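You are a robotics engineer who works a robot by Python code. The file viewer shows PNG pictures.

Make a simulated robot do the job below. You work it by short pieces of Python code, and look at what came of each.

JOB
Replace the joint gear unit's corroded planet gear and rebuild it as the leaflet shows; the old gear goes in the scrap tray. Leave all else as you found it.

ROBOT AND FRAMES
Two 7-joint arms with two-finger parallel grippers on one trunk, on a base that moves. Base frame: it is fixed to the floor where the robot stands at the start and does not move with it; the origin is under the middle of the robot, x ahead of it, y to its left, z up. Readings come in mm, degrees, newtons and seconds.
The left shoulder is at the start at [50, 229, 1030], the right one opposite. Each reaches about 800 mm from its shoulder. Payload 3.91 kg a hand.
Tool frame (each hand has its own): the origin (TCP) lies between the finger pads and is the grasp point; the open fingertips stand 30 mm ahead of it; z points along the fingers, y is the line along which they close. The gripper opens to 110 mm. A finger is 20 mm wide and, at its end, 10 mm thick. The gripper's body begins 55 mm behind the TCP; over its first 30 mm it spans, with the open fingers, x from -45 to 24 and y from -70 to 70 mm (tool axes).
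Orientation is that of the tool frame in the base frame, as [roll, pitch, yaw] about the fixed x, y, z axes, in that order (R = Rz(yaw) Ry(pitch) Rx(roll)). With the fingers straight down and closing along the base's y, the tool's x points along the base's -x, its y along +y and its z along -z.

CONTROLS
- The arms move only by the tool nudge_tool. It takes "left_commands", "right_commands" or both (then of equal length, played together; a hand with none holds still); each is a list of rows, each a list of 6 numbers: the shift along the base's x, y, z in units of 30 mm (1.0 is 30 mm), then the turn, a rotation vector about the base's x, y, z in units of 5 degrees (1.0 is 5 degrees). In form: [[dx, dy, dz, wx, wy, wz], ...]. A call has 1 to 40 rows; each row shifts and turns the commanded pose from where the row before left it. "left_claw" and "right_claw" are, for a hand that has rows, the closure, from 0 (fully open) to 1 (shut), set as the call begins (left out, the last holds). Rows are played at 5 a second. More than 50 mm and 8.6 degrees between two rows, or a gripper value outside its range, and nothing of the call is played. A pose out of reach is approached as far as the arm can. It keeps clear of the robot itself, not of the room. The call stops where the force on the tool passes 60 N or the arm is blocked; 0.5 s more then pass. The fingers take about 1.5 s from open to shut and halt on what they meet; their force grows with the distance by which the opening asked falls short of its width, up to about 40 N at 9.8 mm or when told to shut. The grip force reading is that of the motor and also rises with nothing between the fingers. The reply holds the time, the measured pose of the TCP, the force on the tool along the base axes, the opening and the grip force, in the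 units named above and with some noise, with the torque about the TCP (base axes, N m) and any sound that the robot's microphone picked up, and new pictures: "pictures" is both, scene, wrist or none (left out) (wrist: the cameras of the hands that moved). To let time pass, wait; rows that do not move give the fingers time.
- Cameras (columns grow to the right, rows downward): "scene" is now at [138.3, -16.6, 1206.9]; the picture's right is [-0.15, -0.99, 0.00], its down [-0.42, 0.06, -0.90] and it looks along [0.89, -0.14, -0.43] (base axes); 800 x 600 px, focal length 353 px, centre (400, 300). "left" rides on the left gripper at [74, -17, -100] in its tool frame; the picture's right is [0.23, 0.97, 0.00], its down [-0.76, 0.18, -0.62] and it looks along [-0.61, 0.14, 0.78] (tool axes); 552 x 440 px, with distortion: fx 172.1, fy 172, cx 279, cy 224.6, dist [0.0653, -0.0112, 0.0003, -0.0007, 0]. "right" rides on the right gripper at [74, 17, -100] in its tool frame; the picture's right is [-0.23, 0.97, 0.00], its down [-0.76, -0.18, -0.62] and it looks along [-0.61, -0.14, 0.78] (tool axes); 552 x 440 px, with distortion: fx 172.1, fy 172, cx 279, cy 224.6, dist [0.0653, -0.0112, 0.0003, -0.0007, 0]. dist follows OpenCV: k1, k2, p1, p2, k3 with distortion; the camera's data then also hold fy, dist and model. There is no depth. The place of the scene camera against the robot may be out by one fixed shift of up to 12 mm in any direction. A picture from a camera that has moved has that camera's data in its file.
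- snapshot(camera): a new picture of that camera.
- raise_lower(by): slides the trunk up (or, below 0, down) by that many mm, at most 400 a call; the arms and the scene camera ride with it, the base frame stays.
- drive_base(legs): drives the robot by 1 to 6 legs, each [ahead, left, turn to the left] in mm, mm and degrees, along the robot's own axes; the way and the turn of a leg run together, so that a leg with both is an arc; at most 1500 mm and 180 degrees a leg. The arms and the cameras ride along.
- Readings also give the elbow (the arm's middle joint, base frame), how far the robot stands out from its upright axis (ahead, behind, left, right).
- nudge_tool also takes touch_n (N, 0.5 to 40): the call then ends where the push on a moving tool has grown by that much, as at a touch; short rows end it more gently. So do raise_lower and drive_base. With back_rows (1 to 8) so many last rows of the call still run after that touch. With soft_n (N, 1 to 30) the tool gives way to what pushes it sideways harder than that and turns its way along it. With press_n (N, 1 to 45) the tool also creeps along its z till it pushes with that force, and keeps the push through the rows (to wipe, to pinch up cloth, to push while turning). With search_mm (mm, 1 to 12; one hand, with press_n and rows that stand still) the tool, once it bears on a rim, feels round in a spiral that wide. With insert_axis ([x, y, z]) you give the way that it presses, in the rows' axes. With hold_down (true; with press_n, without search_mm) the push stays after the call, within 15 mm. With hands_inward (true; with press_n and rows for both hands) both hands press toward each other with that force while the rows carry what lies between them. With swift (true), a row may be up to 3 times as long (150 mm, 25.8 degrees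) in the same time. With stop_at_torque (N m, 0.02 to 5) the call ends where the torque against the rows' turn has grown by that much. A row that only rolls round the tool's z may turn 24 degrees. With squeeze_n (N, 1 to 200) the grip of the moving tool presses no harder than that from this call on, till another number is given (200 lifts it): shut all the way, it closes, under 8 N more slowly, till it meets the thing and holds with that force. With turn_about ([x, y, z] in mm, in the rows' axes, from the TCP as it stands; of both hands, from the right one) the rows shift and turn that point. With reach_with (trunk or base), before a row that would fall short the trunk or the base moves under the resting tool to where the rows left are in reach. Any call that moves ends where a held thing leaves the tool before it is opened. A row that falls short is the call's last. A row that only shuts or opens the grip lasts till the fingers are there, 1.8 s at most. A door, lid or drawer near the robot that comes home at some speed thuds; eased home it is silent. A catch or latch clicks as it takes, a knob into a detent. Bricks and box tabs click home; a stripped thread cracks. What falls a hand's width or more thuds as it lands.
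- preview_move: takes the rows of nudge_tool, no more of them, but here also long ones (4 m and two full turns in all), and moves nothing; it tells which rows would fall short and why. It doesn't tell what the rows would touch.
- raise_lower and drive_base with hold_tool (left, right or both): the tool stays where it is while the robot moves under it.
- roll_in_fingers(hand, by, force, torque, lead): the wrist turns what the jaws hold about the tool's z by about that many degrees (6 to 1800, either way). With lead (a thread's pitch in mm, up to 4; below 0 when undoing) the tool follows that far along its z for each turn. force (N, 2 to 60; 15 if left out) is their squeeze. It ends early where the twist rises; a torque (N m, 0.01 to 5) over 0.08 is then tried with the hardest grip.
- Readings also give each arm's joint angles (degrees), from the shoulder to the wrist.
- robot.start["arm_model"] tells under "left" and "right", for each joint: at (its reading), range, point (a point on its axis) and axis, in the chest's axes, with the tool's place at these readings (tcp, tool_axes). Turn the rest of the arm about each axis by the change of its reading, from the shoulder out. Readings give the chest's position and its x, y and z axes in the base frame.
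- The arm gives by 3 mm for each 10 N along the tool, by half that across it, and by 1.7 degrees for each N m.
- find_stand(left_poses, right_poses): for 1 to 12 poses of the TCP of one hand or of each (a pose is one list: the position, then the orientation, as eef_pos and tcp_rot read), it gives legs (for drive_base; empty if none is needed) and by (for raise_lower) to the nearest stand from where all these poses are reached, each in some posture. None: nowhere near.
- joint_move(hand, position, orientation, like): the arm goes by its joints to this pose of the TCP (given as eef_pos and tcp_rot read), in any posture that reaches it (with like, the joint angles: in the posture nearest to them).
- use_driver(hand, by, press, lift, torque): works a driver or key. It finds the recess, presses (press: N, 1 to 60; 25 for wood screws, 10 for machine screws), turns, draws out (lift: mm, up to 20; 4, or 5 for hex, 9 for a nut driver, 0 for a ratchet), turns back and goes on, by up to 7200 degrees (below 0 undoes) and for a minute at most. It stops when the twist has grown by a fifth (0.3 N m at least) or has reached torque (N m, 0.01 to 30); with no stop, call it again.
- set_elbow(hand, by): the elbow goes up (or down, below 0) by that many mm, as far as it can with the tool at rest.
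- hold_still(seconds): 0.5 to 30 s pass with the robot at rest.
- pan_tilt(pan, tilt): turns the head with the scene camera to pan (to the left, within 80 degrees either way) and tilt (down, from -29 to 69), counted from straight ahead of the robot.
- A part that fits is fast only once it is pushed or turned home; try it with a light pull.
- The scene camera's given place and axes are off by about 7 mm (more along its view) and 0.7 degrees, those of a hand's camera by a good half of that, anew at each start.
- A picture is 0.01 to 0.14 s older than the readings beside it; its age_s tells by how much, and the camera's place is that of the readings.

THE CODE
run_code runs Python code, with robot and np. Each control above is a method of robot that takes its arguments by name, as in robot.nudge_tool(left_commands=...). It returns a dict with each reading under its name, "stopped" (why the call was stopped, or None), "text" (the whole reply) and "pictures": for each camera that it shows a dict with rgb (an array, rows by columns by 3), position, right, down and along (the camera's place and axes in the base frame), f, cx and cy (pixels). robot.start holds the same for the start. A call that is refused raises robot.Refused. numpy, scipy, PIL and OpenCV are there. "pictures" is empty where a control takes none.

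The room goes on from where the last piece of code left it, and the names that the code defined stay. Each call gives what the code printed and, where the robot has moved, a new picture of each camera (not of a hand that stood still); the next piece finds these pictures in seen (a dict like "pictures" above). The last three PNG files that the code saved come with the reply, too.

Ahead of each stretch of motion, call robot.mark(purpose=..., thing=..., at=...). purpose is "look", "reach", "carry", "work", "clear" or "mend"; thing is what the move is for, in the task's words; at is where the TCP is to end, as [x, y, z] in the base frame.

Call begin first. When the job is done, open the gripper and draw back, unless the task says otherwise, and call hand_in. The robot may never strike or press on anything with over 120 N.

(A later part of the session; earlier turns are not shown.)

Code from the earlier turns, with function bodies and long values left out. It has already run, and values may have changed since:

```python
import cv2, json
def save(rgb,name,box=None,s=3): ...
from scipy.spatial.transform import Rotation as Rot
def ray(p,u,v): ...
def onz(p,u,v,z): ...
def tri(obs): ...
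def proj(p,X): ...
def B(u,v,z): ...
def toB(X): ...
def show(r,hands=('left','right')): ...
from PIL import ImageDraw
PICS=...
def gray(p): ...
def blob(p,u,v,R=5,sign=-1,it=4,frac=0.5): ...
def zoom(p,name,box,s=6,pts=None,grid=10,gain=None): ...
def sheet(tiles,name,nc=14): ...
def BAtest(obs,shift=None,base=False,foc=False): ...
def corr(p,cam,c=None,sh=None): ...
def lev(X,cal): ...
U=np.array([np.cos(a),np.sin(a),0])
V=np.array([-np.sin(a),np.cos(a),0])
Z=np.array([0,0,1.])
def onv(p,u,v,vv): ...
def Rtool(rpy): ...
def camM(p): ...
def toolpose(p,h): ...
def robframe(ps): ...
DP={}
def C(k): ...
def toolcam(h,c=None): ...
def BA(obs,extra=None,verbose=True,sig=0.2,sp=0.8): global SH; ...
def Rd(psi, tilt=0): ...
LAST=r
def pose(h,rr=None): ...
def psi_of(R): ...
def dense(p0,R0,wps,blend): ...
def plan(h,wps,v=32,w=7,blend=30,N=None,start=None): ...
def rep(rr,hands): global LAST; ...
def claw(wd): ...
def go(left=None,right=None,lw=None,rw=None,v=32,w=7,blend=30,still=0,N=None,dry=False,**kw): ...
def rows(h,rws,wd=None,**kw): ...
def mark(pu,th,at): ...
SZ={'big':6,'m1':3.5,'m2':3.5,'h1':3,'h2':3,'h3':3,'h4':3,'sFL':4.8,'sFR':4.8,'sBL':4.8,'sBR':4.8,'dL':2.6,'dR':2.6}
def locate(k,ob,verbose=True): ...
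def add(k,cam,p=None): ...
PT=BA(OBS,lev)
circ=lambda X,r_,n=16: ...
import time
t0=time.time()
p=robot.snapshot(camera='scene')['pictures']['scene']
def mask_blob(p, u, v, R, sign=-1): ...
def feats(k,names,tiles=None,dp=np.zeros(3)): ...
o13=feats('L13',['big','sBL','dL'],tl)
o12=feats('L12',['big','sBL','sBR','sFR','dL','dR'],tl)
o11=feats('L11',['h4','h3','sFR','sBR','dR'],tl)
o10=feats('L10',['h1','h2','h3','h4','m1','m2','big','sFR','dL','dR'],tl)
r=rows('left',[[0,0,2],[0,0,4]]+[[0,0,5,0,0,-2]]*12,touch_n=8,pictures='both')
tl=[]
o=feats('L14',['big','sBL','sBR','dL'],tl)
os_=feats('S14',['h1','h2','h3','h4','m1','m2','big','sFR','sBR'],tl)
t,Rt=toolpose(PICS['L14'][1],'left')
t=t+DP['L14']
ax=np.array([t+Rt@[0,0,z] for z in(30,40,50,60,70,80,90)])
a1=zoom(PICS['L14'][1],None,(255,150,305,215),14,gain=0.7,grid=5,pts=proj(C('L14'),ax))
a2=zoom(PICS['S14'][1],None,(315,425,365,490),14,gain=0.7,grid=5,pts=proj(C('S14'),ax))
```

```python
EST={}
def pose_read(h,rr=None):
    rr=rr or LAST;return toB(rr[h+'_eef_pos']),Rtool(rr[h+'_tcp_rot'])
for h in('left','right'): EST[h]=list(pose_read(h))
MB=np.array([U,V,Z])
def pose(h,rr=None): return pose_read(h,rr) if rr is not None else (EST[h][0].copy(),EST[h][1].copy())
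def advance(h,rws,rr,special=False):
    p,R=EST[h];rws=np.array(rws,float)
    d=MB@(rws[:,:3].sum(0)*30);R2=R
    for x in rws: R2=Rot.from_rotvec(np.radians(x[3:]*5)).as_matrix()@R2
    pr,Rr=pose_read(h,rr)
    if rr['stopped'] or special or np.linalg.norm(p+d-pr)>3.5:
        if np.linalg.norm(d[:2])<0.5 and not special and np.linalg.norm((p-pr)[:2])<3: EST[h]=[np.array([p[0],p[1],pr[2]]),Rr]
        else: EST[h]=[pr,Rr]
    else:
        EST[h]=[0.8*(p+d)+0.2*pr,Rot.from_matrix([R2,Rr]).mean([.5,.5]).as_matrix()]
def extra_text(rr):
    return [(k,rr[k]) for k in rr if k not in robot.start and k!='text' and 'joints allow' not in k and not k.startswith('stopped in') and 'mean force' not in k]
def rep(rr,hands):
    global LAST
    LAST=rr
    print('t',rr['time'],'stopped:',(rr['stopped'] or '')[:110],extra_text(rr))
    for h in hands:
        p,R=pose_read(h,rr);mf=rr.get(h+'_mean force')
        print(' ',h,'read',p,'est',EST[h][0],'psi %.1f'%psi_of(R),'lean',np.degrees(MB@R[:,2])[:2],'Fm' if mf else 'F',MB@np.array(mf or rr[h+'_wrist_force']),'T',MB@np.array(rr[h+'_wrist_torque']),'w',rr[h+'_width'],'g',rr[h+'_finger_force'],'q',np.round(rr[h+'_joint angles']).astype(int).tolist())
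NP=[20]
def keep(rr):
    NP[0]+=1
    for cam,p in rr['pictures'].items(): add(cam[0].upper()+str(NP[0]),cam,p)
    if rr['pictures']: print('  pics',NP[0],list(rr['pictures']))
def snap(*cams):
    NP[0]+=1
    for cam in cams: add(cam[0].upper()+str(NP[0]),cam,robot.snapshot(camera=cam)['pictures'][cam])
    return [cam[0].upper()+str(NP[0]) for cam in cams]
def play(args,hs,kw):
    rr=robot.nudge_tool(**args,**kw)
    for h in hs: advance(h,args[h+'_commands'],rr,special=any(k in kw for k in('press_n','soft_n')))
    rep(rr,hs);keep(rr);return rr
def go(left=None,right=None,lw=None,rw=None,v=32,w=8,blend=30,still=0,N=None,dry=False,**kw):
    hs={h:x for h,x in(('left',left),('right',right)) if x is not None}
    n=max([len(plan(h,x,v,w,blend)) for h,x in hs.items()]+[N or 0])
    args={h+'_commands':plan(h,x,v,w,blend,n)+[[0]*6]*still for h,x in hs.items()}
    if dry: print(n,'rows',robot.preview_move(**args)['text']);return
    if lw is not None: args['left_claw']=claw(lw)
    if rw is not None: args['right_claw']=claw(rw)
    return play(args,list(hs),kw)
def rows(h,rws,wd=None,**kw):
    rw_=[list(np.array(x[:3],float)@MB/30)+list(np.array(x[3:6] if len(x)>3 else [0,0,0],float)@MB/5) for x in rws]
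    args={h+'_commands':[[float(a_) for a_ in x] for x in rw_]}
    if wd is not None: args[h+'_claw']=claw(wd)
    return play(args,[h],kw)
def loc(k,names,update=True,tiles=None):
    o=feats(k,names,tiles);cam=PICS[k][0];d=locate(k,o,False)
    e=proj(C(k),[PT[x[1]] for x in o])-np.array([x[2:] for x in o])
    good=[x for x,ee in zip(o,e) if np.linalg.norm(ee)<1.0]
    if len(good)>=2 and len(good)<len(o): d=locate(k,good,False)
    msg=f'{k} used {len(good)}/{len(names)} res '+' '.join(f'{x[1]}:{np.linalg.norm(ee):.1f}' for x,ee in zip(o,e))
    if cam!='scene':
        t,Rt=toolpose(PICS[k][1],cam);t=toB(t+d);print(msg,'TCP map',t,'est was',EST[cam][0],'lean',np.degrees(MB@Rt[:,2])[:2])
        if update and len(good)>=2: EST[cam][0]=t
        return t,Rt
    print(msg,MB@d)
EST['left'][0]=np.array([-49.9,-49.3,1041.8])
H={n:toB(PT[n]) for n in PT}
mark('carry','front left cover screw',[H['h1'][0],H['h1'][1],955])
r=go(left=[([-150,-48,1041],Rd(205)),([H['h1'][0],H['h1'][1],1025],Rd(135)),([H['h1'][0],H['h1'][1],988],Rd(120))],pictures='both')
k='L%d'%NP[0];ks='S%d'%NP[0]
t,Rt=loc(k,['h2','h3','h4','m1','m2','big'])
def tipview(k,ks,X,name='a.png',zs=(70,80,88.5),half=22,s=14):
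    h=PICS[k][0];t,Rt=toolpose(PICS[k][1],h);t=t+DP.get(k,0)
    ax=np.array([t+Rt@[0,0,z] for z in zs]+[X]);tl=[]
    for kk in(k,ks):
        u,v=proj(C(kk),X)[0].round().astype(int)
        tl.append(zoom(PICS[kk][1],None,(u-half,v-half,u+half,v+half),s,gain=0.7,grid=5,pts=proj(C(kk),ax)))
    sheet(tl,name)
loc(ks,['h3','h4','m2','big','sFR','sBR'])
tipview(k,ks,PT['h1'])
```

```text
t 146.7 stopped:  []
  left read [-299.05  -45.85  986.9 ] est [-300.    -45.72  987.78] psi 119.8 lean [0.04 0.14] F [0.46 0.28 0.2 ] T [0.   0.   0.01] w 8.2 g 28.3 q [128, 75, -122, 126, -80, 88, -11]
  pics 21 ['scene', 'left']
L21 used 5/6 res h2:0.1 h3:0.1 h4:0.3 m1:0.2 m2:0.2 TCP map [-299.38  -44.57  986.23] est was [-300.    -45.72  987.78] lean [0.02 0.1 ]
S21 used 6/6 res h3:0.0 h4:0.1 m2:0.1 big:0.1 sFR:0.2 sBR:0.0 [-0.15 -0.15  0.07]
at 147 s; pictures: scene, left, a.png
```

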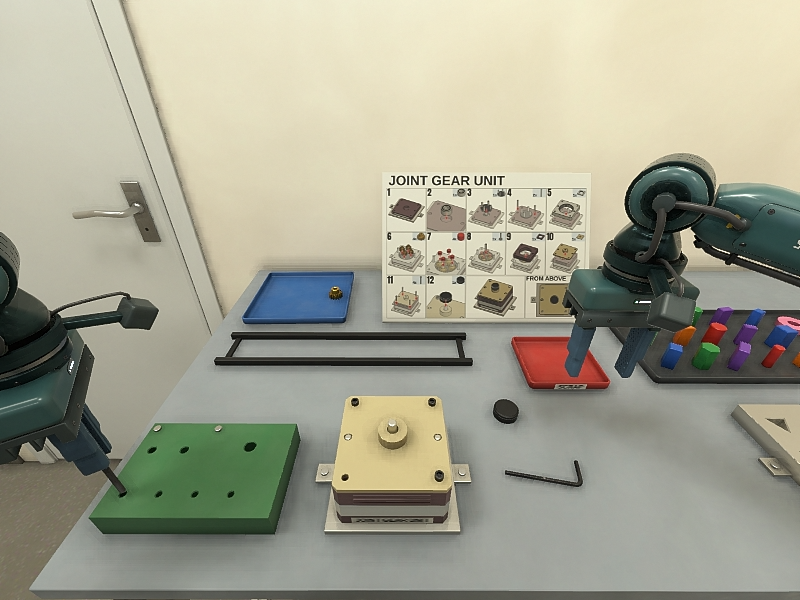

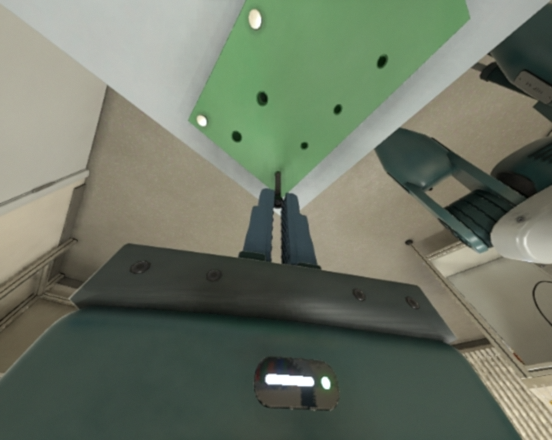

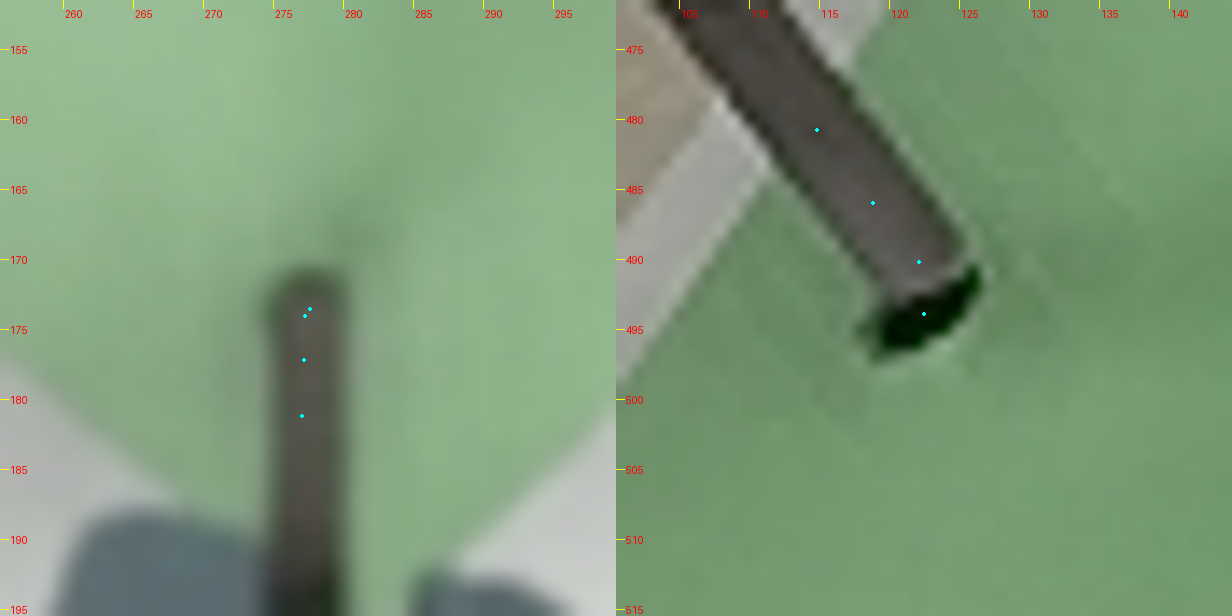

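```python
r=rows('left',[[-1.1,-1.4,-1],[0,0,-1.5],[0,0,-2],[0,0,-2]]+[[0,0,-3]]*11,touch_n=3,pictures='both')
k='L%d'%NP[0];ks='S%d'%NP[0]
t,Rt=loc(k,['h2','h3','h4','m1','m2'])
tipview(k,ks,PT['h1'],half=30,s=10)
```

```text
t 150.4 stopped: stopped in row 15 (left hand): the force on the tool changed by as much as was asked; the commanded pose now l []
  left read [-300.64  -46.63  951.9 ] est [-300.64  -46.63  951.9 ] psi 119.9 lean [-0.14  0.04] F [0.08 0.72 0.7 ] T [ 0.03  0.01 -0.01] w 8.2 g 28.4 q [123, 75, -124, 127, -85, 84, -10]
  pics 22 ['scene', 'left']
L22 used 5/5 res h2:0.3 h3:0.1 h4:0.3 m1:0.2 m2:0.1 TCP map [-300.1   -46.42  950.54] est was [-300.64  -46.63  951.9 ] lean [-0.05  0.2 ]
at 150 s; pictures: scene, left, a.png
```

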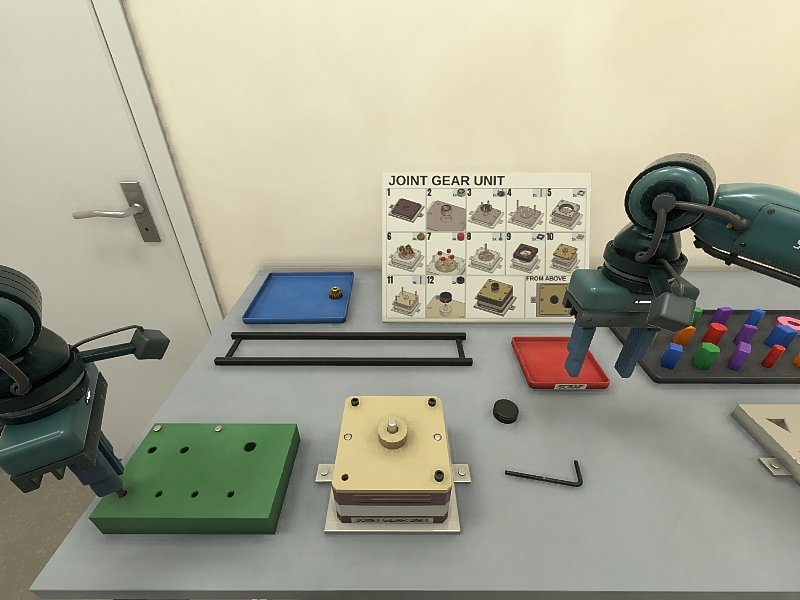

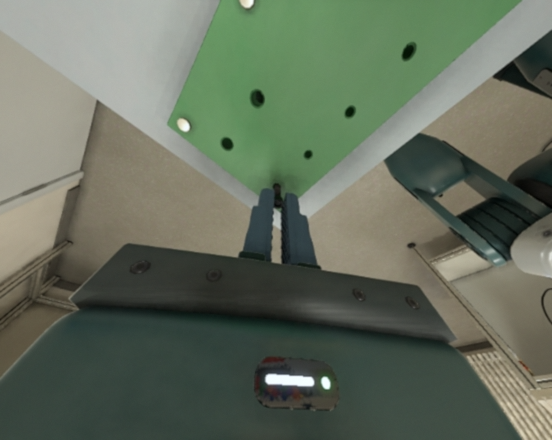

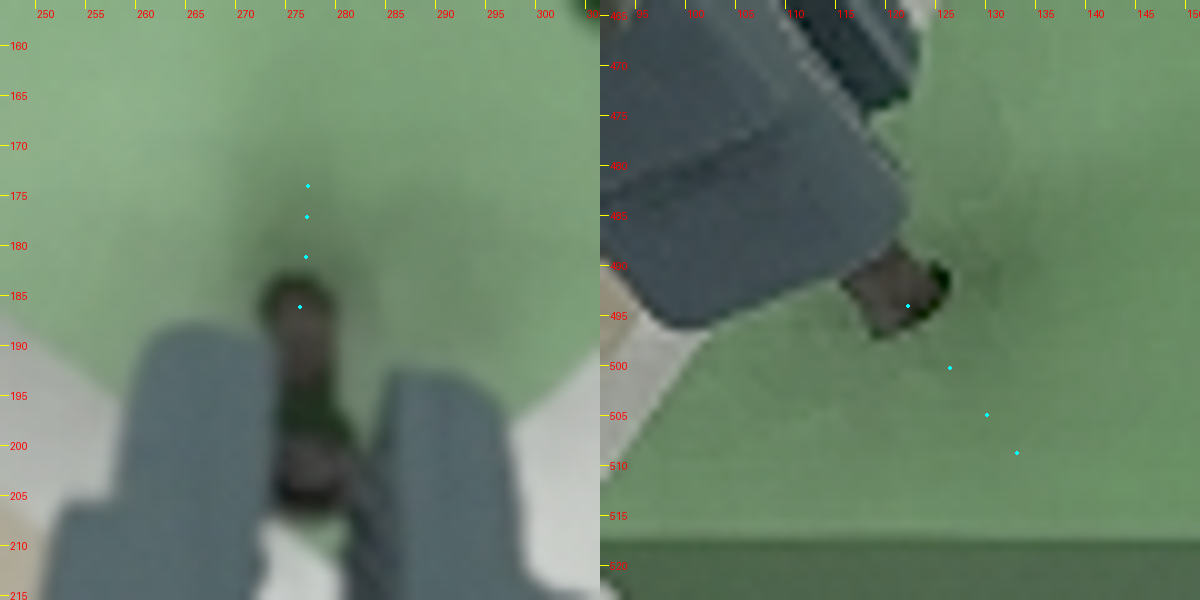

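```python
SCR={'FL':dict(hole='h1',pose=EST['left'][0].copy(),psi=120)}
mark('clear','front left cover screw',[-300,-46,985])
r=rows('left',[[0,0,0]],wd=18)
mark('reach','back right cover screw',[48.7,48.9,967])
p=EST['left'][0]
r=go(left=[([p[0],p[1],995],Rd(112)),([-120,5,1020],Rd(40)),([48.7,48.9,1015],Rd(-30)),([48.7,48.9,978],Rd(-35))],pictures='both')
k='L%d'%NP[0]
tl=[];t,Rt=loc(k,['sFR','sBL','dL','dR','h4','h3','big'],tiles=tl);sheet(tl,'a.png')
```

```text
t 151.0 stopped:  []
  left read [-300.63  -46.73  951.9 ] est [-300.21  -46.48  950.81] psi 119.9 lean [-0.14  0.04] Fm [ 0.01 -0.15  0.12] T [-0.01 -0.    0.  ] w 18.3 g 0.1 q [123, 75, -124, 127, -85, 84, -10]
t 156.1 stopped:  []
  left read [ 48.15  47.23 977.3 ] est [ 48.59  48.57 977.86] psi -34.8 lean [-0.31 -0.27] F [ 0.23 -0.16  0.8 ] T [-0.04 -0.01  0.04] w 18.3 g 0.0 q [104, 7, -101, 85, -75, 83, -139]
  pics 24 ['scene', 'left']
L24 used 4/7 res sFR:0.9 sBL:0.4 dL:0.8 dR:0.3 TCP map [ 48.86  48.35 977.75] est was [ 48.59  48.57 977.86] lean [-0.03 -0.18]
at 156 s; pictures: scene, left, a.png
```

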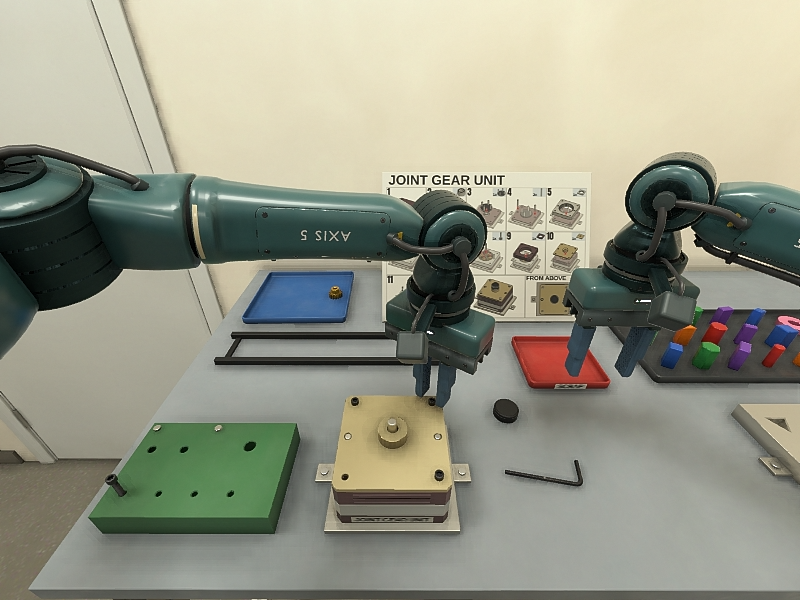

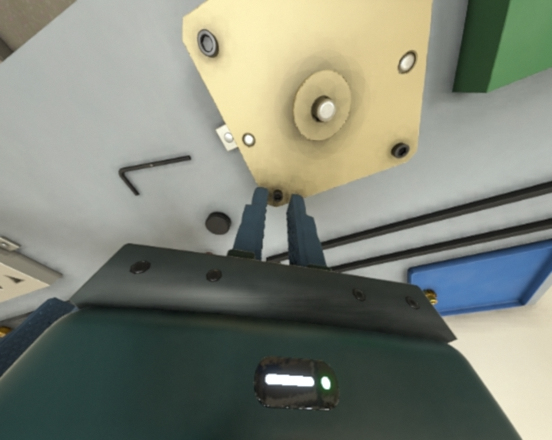

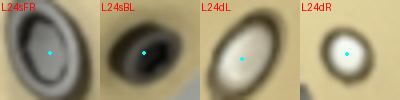

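```python
r=go(left=[([48.7,48.85,966.4],Rd(-35))],v=6,touch_n=5)
mark('work','back right cover screw',[48.7,48.9,971])
r=rows('left',[[0,0,0]],wd=0)
for st in (1.5,1.5,2,3):
    r=rows('left',[[0,0,0,0,0,st]])
```

```text
t 157.2 stopped:  []
  left read [ 46.15  47.7  967.5 ] est [ 48.19  48.62 966.62] psi -34.7 lean [-0.2  -0.11] F [ 0.12 -0.69  0.1 ] T [-0.02 -0.    0.01] w 18.3 g 0.0 q [103, 7, -101, 85, -76, 82, -138]
t 158.0 stopped:  []
  left read [ 48.89  47.66 967.  ] est [ 48.33  48.43 966.7 ] psi -34.7 lean [ 0.39 -0.15] Fm [ 0.11 -0.03 -0.03] T [-0.03  0.01  0.03] w 8.9 g 40.1 q [103, 7, -101, 86, -76, 81, -138]
t 158.5 stopped:  []
  left read [ 49.09  47.69 967.  ] est [ 48.48  48.28 966.76] psi -33.5 lean [-0.03 -0.22] F [ 0.31 -0.05  0.1 ] T [ 0.03  0.14 -0.02] w 8.9 g 39.3 q [103, 7, -101, 85, -76, 82, -137]
t 158.9 stopped:  []
  left read [ 49.09  47.69 967.  ] est [ 48.6   48.16 966.81] psi -32.3 lean [ 0.06 -0.28] F [-0.77 -2.06  1.1 ] T [-0.02 -0.04 -0.04] w 8.9 g 40.3 q [103, 7, -101, 85, -76, 82, -136]
t 159.4 stopped:  []
  left read [ 49.09  47.69 967.  ] est [ 48.7   48.07 966.84] psi -30.1 lean [ 0.07 -0.27] F [-0.12  0.08  0.7 ] T [-0.03  0.    0.  ] w 8.9 g 40.3 q [103, 7, -102, 85, -76, 82, -134]
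t 159.8 stopped:  []
  left read [ 49.09  47.69 967.  ] est [ 48.78  47.99 966.88] psi -27.1 lean [ 0.04 -0.36] F [-0.3  -2.99  0.8 ] T [-0.02 -0.04 -0.03] w 8.9 g 40.1 q [103, 7, -102, 85, -76, 82, -131]
at 160 s; pictures: scene, left
```

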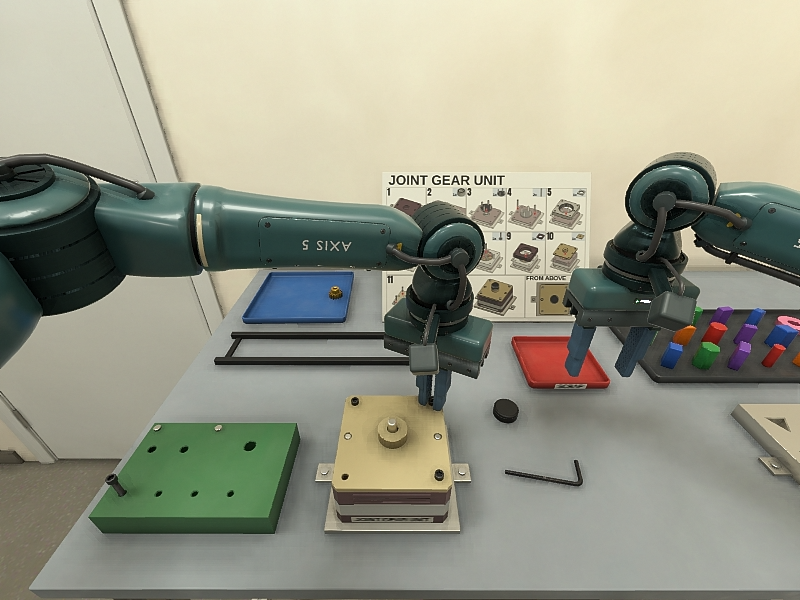

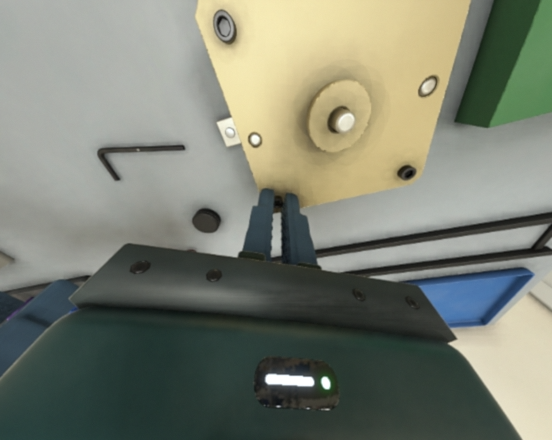

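```python
def advance(h,rws,rr,special=False):
    p,R=EST[h];rws=np.array(rws,float)
    d=MB@(rws[:,:3].sum(0)*30);R2=R
    for x in rws: R2=Rot.from_rotvec(np.radians(x[3:]*5)).as_matrix()@R2
    pr,Rr=pose_read(h,rr)
    if rr['stopped'] or special or np.linalg.norm(p+d-pr)>4.5:
        if np.linalg.norm(d[:2])<2.5 and not special and np.linalg.norm((p-pr)[:2])<4.5: EST[h]=[np.array([p[0]+d[0],p[1]+d[1],pr[2]]),Rr]
        else: EST[h]=[pr,Rr]
    else:
        wt=0.15 if np.linalg.norm(d)>40 else 0
        EST[h]=[(1-wt)*(p+d)+wt*pr,Rot.from_matrix([R2,Rr]).mean([.7,.3]).as_matrix()]
EST['left'][0]=np.array([48.7,48.85,966.4])
def roll_rows(deg):
    n=int(np.ceil(abs(deg)/23.5))+1;pr=np.ones(n);pr[0]=pr[-1]=.5;pr*=deg/pr.sum()
    return [[0,0,0,0,0,float(x)] for x in pr]
r=rows('left',roll_rows(265))
r=rows('left',[[0,0,0],[0,0,0.75]]+roll_rows(-265),wd=16)
```

```text
t 162.7 stopped:  []
  left read [ 49.5   47.05 968.4 ] est [ 48.7   48.85 966.4 ] psi -122.0 lean [-0.24 -0.2 ] F [ 1.26 -3.23  2.3 ] T [-0.16 -0.08 -0.05] w 8.9 g 39.7 q [126, -4, -131, 85, -43, 59, 121]
t 166.4 stopped:  []
  left read [ 48.69  47.63 967.9 ] est [ 48.7   48.85 967.15] psi -27.0 lean [ 0.27 -0.14] F [0.  0.  0.6] T [-0.02 -0.02  0.  ] w 15.6 g 0.1 q [103, 7, -102, 85, -76, 81, -131]
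at 166 s; pictures: scene, left
```

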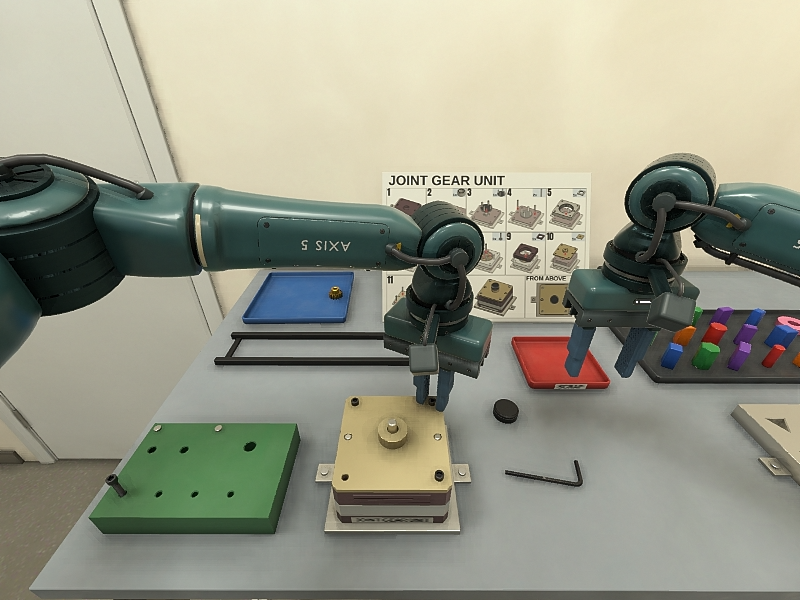

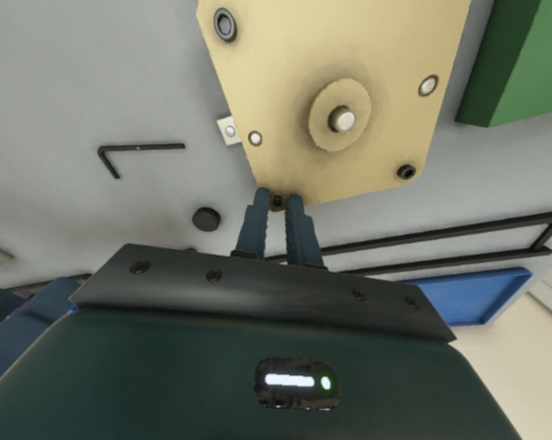

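```python
def brief(rr,h):
    p,R=pose_read(h,rr);print('  t',rr['time'],(rr['stopped'] or '')[:60],rr.get('heard',''),p,'psi %.0f'%psi_of(R),'F',MB@np.array(rr[h+'_wrist_force']),'T',MB@np.array(rr[h+'_wrist_torque']),'w',rr[h+'_width'])
import io,contextlib
def q_rows(h,rws,wd=None,**kw):
    with contextlib.redirect_stdout(io.StringIO()): rr=rows(h,rws,wd,**kw)
    brief(rr,h);return rr
def undo(h,strokes,first_shift=(0,0,0),back=265):
    for i,s in enumerate(strokes):
        rr=q_rows(h,([list(first_shift)] if i==0 and any(first_shift) else [])+[[0,0,0]]+roll_rows(s),wd=0)
        F=np.array(rr[h+'_wrist_force'])
        if rr['stopped'] or np.linalg.norm(F)>14 or rr[h+'_width']<7.5: print('STOP');return False
        if i<len(strokes)-1: rr=q_rows(h,[[0,0,0],[0,0,s/360.]]+roll_rows(-s),wd=16)
    return True
ok=undo('left',[265,265,265,265,235],(0,-0.4,0))
if ok:
    mark('carry','back right cover screw',[48.7,48.5,985])
    r=rows('left',[[0,0,1.5]]*2+[[0,0,3]]*3,touch_n=6,pictures='both')
```

```text
t 170.1   [ 47.77  47.67 968.7 ] psi -122 F [ 0.79  0.13 -0.9 ] T [-0.    0.01  0.  ] w 8.4
  t 173.7   [ 47.33  47.29 968.2 ] psi -27 F [ 0.23 -0.16  0.2 ] T [ 0.01 -0.03  0.01] w 16.0
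  t 177.1   [ 47.63  47.95 968.9 ] psi -122 F [-0.21 -1.15  2.2 ] T [-0.02 -0.1  -0.04] w 8.9
  t 180.8   [ 47.38  48.21 969.1 ] psi -27 F [-0.44 -0.38 -0.7 ] T [ 0.   -0.01  0.01] w 15.7
  t 184.3   [ 48.12  48.03 968.4 ] psi -122 F [ 1.82  0.61 -0.2 ] T [ 0.01 -0.13 -0.02] w 8.3
  t 188.0   [ 48.73  46.82 969.6 ] psi -27 F [ 0.08 -0.49 -0.1 ] T [0.01 0.   0.02] w 16.1
  t 191.5   [ 47.2   48.08 969.5 ] psi -122 F [0.15 3.27 3.2 ] T [0.02 0.05 0.01] w 8.6
  t 195.1   [ 46.72  48.51 969.9 ] psi -27 F [-0.21  0.07  0.5 ] T [0.02 0.   0.01] w 15.7
  t 198.2   [ 48.56  47.2  970.3 ] psi -152 F [ 1.07 -0.93  1.  ] T [-0.01  0.01 -0.01] w 8.4
t 199.5 stopped:  []
  left read [ 47.87  48.3  983.2 ] est [ 48.7   48.45 982.09] psi -151.9 lean [-0.18  0.13] F [0.59 0.1  0.2 ] T [ 0.01 -0.02  0.  ] w 8.4 g 40.2 q [121, 0, -122, 85, -53, 66, 96]
  pics 42 ['scene', 'left']
at 200 s; pictures: scene, left
```

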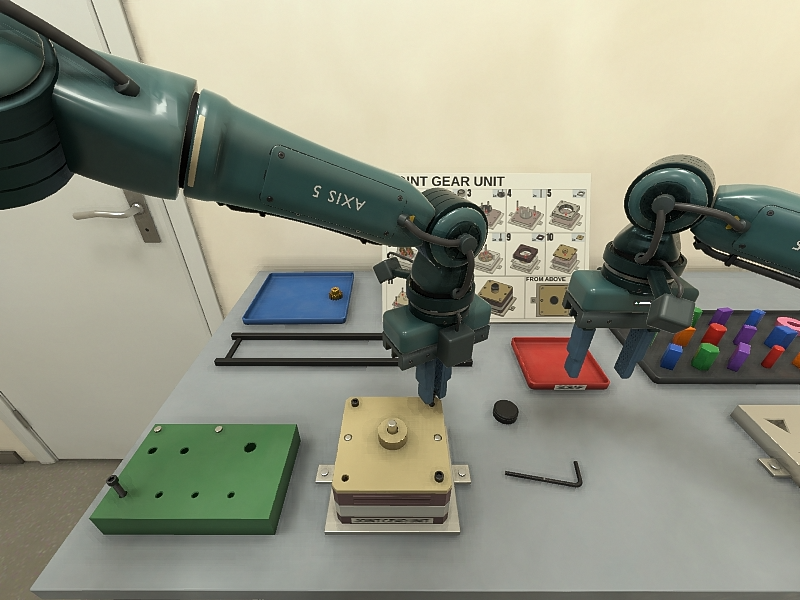

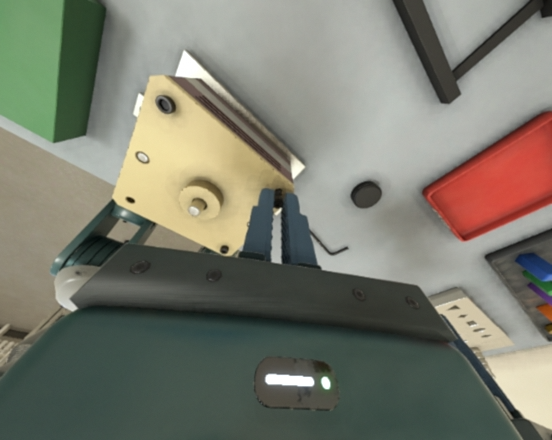

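```python
def to_hole(name,hole,psi_now,psi_hole=100,zc=1052):
    p=EST['left'][0];hx,hy=H[hole][:2]
    mark('carry',name,[hx,hy,951])
    rr=go(left=[([p[0],p[1],1028],Rd(psi_now-8)),([p[0],p[1],zc],Rd(psi_now-16)),([hx,hy,zc-22],Rd(psi_hole+8)),([hx,hy,988],Rd(psi_hole))],v=28,blend=22,pictures='both')
    k='L%d'%NP[0];ks='S%d'%NP[0]
    free=[n for n in('h1','h2','h3','h4') if n!=hole and n not in [s.get('hole') for s in SCR.values()]]
    loc(k,free+['m1','m2','big']);loc(ks,[n for n in free if n>hole]+['big'])
    tipview(k,ks,PT[hole])
to_hole('back right cover screw','h2',208)
```

```text
t 203.6 stopped:  []
  left read [-262.68  -47.37  988.9 ] est [-260.61  -45.9   988.13] psi 100.2 lean [-0.08 -0.12] F [-0.18 -0.74 -0.2 ] T [-0.01 -0.03  0.01] w 8.4 g 39.6 q [125, 68, -120, 128, -78, 85, -23]
  pics 43 ['scene', 'left']
L43 used 5/5 res h3:0.1 h4:0.2 m1:0.1 m2:0.1 big:0.2 TCP map [-261.73  -46.45  986.72] est was [-260.61  -45.9   988.13] lean [0.07 0.02]
S43 used 3/3 res h3:0.1 h4:0.1 big:0.1 [ 0.04 -0.36  0.37]
at 204 s; pictures: scene, left, a.png
```

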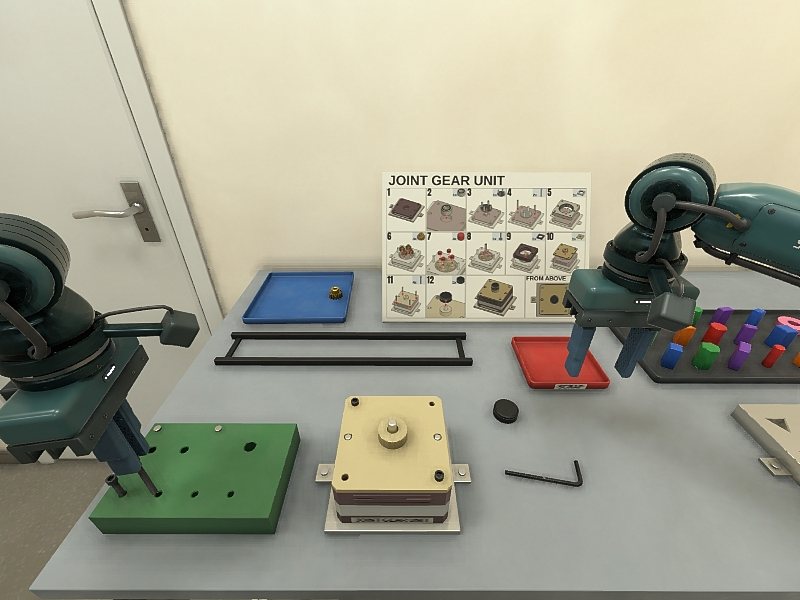

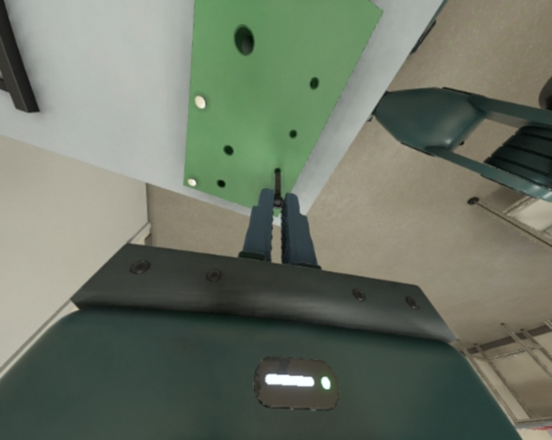

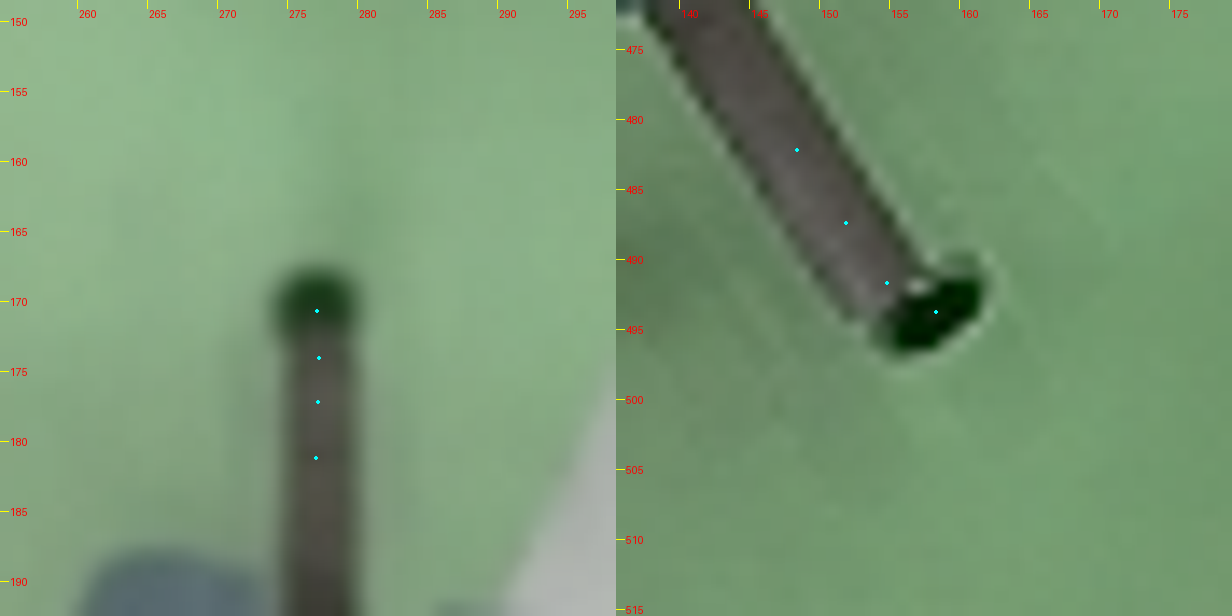

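```python
def stand_screw(key,hole,adj=(0,0),psi=100):
    p=EST['left'][0];d=H[hole][:2]-p[:2]+np.array(adj)
    rr=rows('left',[[d[0],d[1],-1],[0,0,-1.5],[0,0,-2],[0,0,-2]]+[[0,0,-4]]*6+[[0,0,-2]]*5,touch_n=3)
    z=pose_read('left')[0][2]
    if z>955 or not rr['stopped']: print('NOT ON THE FLOOR');return False
    EST['left'][0][2]=0.5*(z+950.7)
    SCR[key]=dict(hole=hole,pose=EST['left'][0].copy(),psi=psi);return True
def to_screw(name,key,prev,psi,psi_now=100):
    mark('clear',prev,[*EST['left'][0][:2],985]);rows('left',[[0,0,0]],wd=18)
    sx,sy=H['s'+key][:2];p=EST['left'][0]
    mark('reach',name,[sx,sy,966.4])
    go(left=[([p[0],p[1],1000],Rd(psi_now-10)),([sx,sy,1018],Rd(psi+8)),([sx,sy,978],Rd(psi))],pictures='both')
    left_=[('s'+s) for s in('FR','BL','BR','FL') if s not in SCR and s!=key]
    tl=[];loc('L%d'%NP[0],left_+['dL','dR','big','m2','m1']+[n for n in('h3','h4') if n not in [s.get('hole') for s in SCR.values()]],tiles=tl);sheet(tl,'a.png')
if stand_screw('BR','h2',(0.25,0.1)):
    to_screw('front right cover screw','FR','back right cover screw',-40)
```

```text
t 207.1 stopped: stopped in row 15 (left hand): the force on the tool changed by as much as was asked; the commanded pose now l []
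  left read [-259.48  -44.7   951.5 ] est [-260.    -45.54  951.5 ] psi 99.8 lean [ 0.02 -0.1 ] F [0.2  0.64 0.3 ] T [-0.02  0.02 -0.03] w 8.5 g 40.2 q [121, 67, -123, 128, -83, 80, -23]
t 207.7 stopped:  []
  left read [-259.48  -44.7   951.5 ] est [-260.    -45.54  951.1 ] psi 99.8 lean [ 0.02 -0.1 ] Fm [-0.23  0.06  0.03] T [ 0.01  0.02 -0.01] w 17.5 g 0.1 q [121, 67, -123, 128, -83, 80, -23]
t 212.5 stopped:  []
  left read [ 48.7  -49.55 975.6 ] est [ 48.89 -49.09 977.64] psi -39.9 lean [ 0.01 -0.14] F [-0.2  -0.64 -0.5 ] T [0.03 0.01 0.  ] w 17.5 g 0.0 q [106, 9, -99, 106, -76, 80, -125]
  pics 46 ['scene', 'left']
L46 used 3/8 res sBL:0.2 dL:0.1 dR:0.2 TCP map [ 50.02 -51.35 978.39] est was [ 48.89 -49.09 977.64] lean [ 0.03 -0.08]
at 212 s; pictures: scene, left, a.png
```

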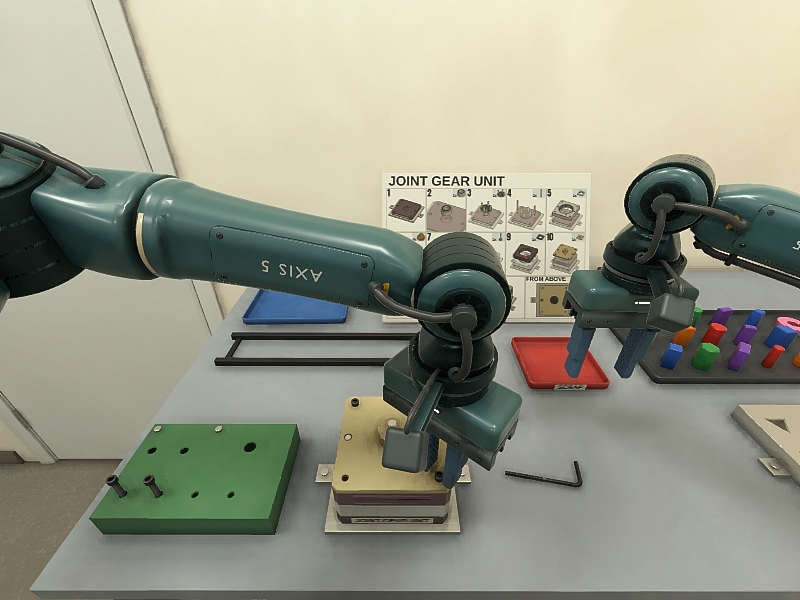

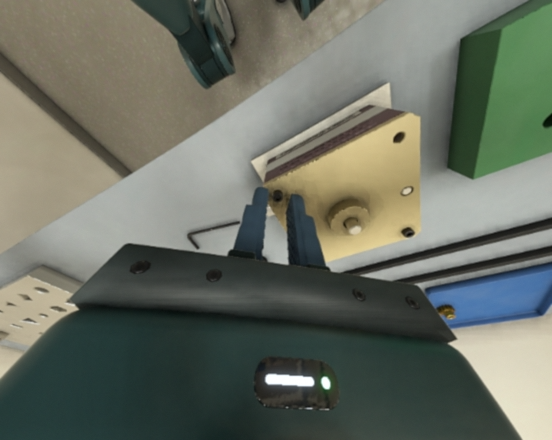

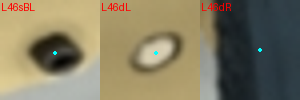

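```python
for s in('FL','FR','BL','BR'):
    PT['o'+s]=np.array([PT['s'+s][0],PT['s'+s][1],932.6]);SZ['o'+s]=3.8;H['o'+s]=toB(PT['o'+s])
def handmask(h,wd):
    c=toolcam(h);m=np.zeros((440,552),np.uint8)
    for sg in(-1,1):
        for z0,z1,th in((5,31,10.5),(-55,7,15)):
            P=np.array([[x,sg*(wd/2+t),z] for x in(-10.5,10.5) for t in(-.5,th) for z in(z0,z1)])
            cv2.fillConvexPoly(m,cv2.convexHull(proj(c,P).round().astype(np.int32)),1)
    poly=np.array([(68,297),(127,242),(420,283),(458,338),(525,440),(0,440),(0,360)])
    if h=='right': poly=np.array([(120,338),(152,285),(420,250),(456,297),(552,410),(552,440),(60,440)])
    cv2.fillPoly(m,[poly.astype(np.int32)],1);return cv2.dilate(m,np.ones((7,7),np.uint8))
def loc(k,names,update=True,tiles=None,keepnames=()):
    cam=PICS[k][0]
    if cam!='scene':
        m=handmask(cam,LAST[cam+'_width']);ok=[]
        for n in names:
            u,v=proj(C(k),PT[n])[0].round().astype(int)
            if 0<=u<552 and 0<=v<440 and (not m[v,u] or n in keepnames): ok.append(n)
        names=ok
    o=feats(k,names,tiles);d=locate(k,o,False)
    e=proj(C(k),[PT[x[1]] for x in o])-np.array([x[2:] for x in o])
    good=[x for x,ee in zip(o,e) if np.linalg.norm(ee)<1.0]
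    if len(good)>=2 and len(good)<len(o): d=locate(k,good,False)
    msg=f'{k} used {len(good)}/{len(names)} res '+' '.join(f'{x[1]}:{np.linalg.norm(ee):.1f}' for x,ee in zip(o,e))
    if cam!='scene':
        t,Rt=toolpose(PICS[k][1],cam);t=toB(t+d);print(msg,'TCP map',t,'est was',EST[cam][0],'lean',np.degrees(MB@Rt[:,2])[:2])
        if update and len(good)>=2: EST[cam][0]=t
        return t,Rt
    print(msg,MB@d)
DP.pop('L46');tl=[]
loc('L46',['sBL','dL','oFL','sFR'],tiles=tl,keepnames=['sFR']);sheet(tl,'a.png')
```

```text
L46 used 4/4 res sBL:0.5 dL:0.1 oFL:0.2 sFR:0.2 TCP map [ 48.81 -49.13 975.77] est was [ 50.02 -51.35 978.39] lean [ 0.03 -0.08]
at 212 s; pictures: a.png
```

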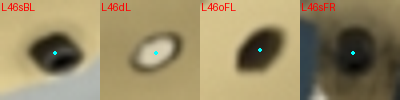

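```python
def unscrew(name,key,psi):
    sx,sy=H['s'+key][:2]
    rr=go(left=[([sx,sy-0.2,966.5],Rd(psi))],v=6,touch_n=4)
    if rr['stopped']: rows('left',[[0,0,0.6]])
    mark('work',name,[sx,sy,970.5])
    ok=undo('left',[268,268,268,268,268,230])
    if ok:
        mark('carry',name,[sx,sy,983])
        rr=rows('left',[[0,0,1.5]]*2+[[0,0,3]]*3,touch_n=6,pictures='both')
        return not rr['stopped']
    return False
if unscrew('front right cover screw','FR',-40):
    to_hole('front right cover screw','h3',190,zc=1060)
```

```text
t 213.6 stopped:  []
  left read [ 48.69 -50.06 966.9 ] est [ 48.92 -49.21 966.5 ] psi -39.8 lean [ 0.01 -0.14] F [-0.05  0.3  -0.5 ] T [0.02 0.   0.03] w 17.5 g 0.0 q [106, 9, -100, 106, -77, 79, -125]
  t 217.3   [ 48.61 -50.78 968.7 ] psi -131 F [-3.06 -2.85  0.9 ] T [ 0.02  0.05 -0.03] w 8.5
  t 221.0   [ 48.59 -50.08 969.  ] psi -40 F [ 1.02 -0.64  0.6 ] T [-0.04 -0.02  0.04] w 15.7
  t 224.5   [ 49.3  -51.28 970.4 ] psi -132 F [ 0.26 -3.91  2.5 ] T [-0.04 -0.01  0.04] w 7.6
  t 228.6   [ 49.64 -49.09 969.6 ] psi -40 F [ 0.03 -0.2  -0.7 ] T [0.01 0.04 0.01] w 15.5
  t 232.2   [ 51.45 -50.81 970.1 ] psi -132 F [-0.06 -2.65  3.2 ] T [-0.05 -0.02 -0.01] w 8.7
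  t 236.3   [ 49.29 -49.45 969.1 ] psi -40 F [-0.25 -0.35 -0.1 ] T [0.   0.   0.04] w 15.6
  t 239.7   [ 49.3  -50.67 971.1 ] psi -132 F [ 0.27 -2.79  3.7 ] T [-0.07  0.02 -0.02] w 7.3
STOP
at 240 s; pictures: scene, left
```

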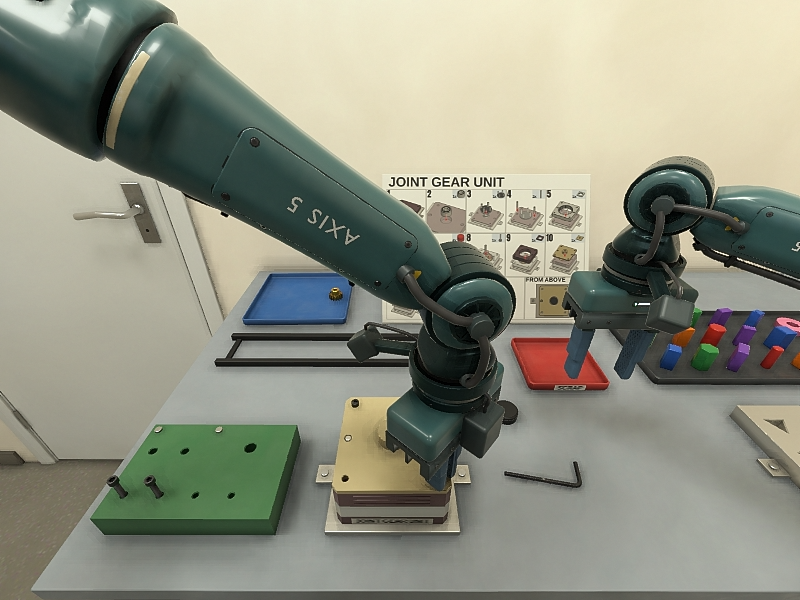

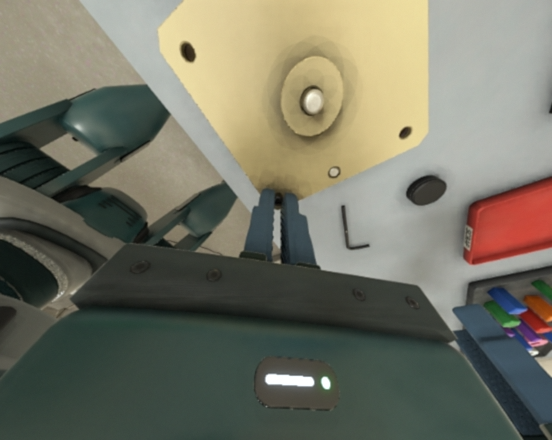

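```python
k,ks=snap('left','scene')
t,Rt=loc(k,['oFL','oBR','dR'],update=False)
c=C(k)
a1=zoom(PICS[k][1],None,(255,180,305,220),14,gain=0.5,grid=5,pts=proj(c,circ(PT['sFR']+(2.7+3)*Z,4.7)))
a2=zoom(PICS['L42'][1],None,(255,180,305,220),14,gain=0.5,grid=5)
sheet([a1,a2],'a.png')
```

```text
L55 used 3/3 res oFL:0.2 oBR:0.2 dR:0.1 TCP map [ 49.35 -50.   970.38] est was [ 48.92 -49.21 968.73] lean [ 0.03 -0.47]
at 240 s; pictures: a.png
```

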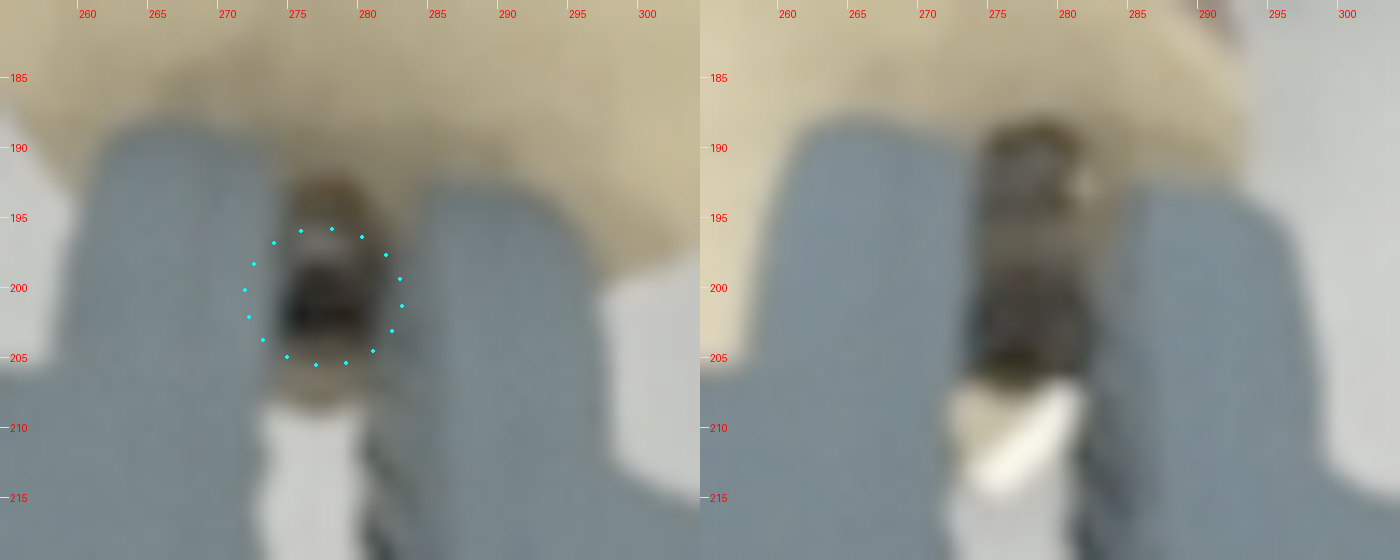

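```python
r=q_rows('left',[[0,0,0],[0,0,-0.3]]+roll_rows(-268),wd=16)
ok=undo('left',[268,230])
if ok:
    mark('carry','front right cover screw',[49,-49,983])
    r=rows('left',[[0,0,1.5]]*2+[[0,0,3]]*3,touch_n=6,pictures='both')
    if not r['stopped']:
        loc('L%d'%NP[0],['oFL','oBR','dR','dL','sBL'])
        to_hole('front right cover screw','h3',190,zc=1056)
```

```text
t 243.8   [ 49.46 -49.83 969.7 ] psi -40 F [0.77 0.23 0.9 ] T [ 0.04 -0.    0.  ] w 15.7
  t 247.2   [ 49.22 -51.39 970.6 ] psi -132 F [-1.41 -1.25  1.4 ] T [-0.08  0.05 -0.01] w 8.3
  t 250.9   [ 49.04 -47.97 970.7 ] psi -40 F [-0.28 -0.15  0.  ] T [ 0.03  0.01 -0.01] w 15.8
  t 254.2   [ 47.69 -51.96 970.8 ] psi -170 F [-1.64 -2.31  1.1 ] T [-0.06  0.05  0.03] w 8.3
t 255.5 stopped:  []
  left read [ 48.97 -49.91 982.4 ] est [ 48.92 -49.21 981.18] psi -169.9 lean [-0.16 -0.23] F [-0.94 -0.46 -0.4 ] T [0.02 0.02 0.01] w 8.3 g 39.8 q [126, 2, -117, 106, -56, 61, 95]
  pics 60 ['scene', 'left']
L60 used 4/4 res oFL:0.1 oBR:0.3 dR:0.1 dL:0.2 TCP map [ 49.27 -48.85 981.37] est was [ 48.92 -49.21 981.18] lean [-0.16 -0.3 ]
t 259.0 stopped:  []
  left read [-219.78  -46.15  988.6 ] est [-220.23  -45.67  988.09] psi 99.8 lean [ 0.15 -0.28] F [-0.16 -0.23 -0.6 ] T [-0.   -0.03  0.  ] w 8.3 g 40.3 q [120, 61, -114, 128, -77, 83, -16]
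  pics 61 ['scene', 'left']
L61 used 4/4 res h4:0.2 m1:0.2 m2:0.0 big:0.1 TCP map [-220.12  -45.21  987.73] est was [-220.23  -45.67  988.09] lean [ 0.14 -0.37]
S61 used 2/2 res h4:0.1 big:0.1 [-0.09 -0.12 -0.11]
at 259 s; pictures: scene, left, a.png
```

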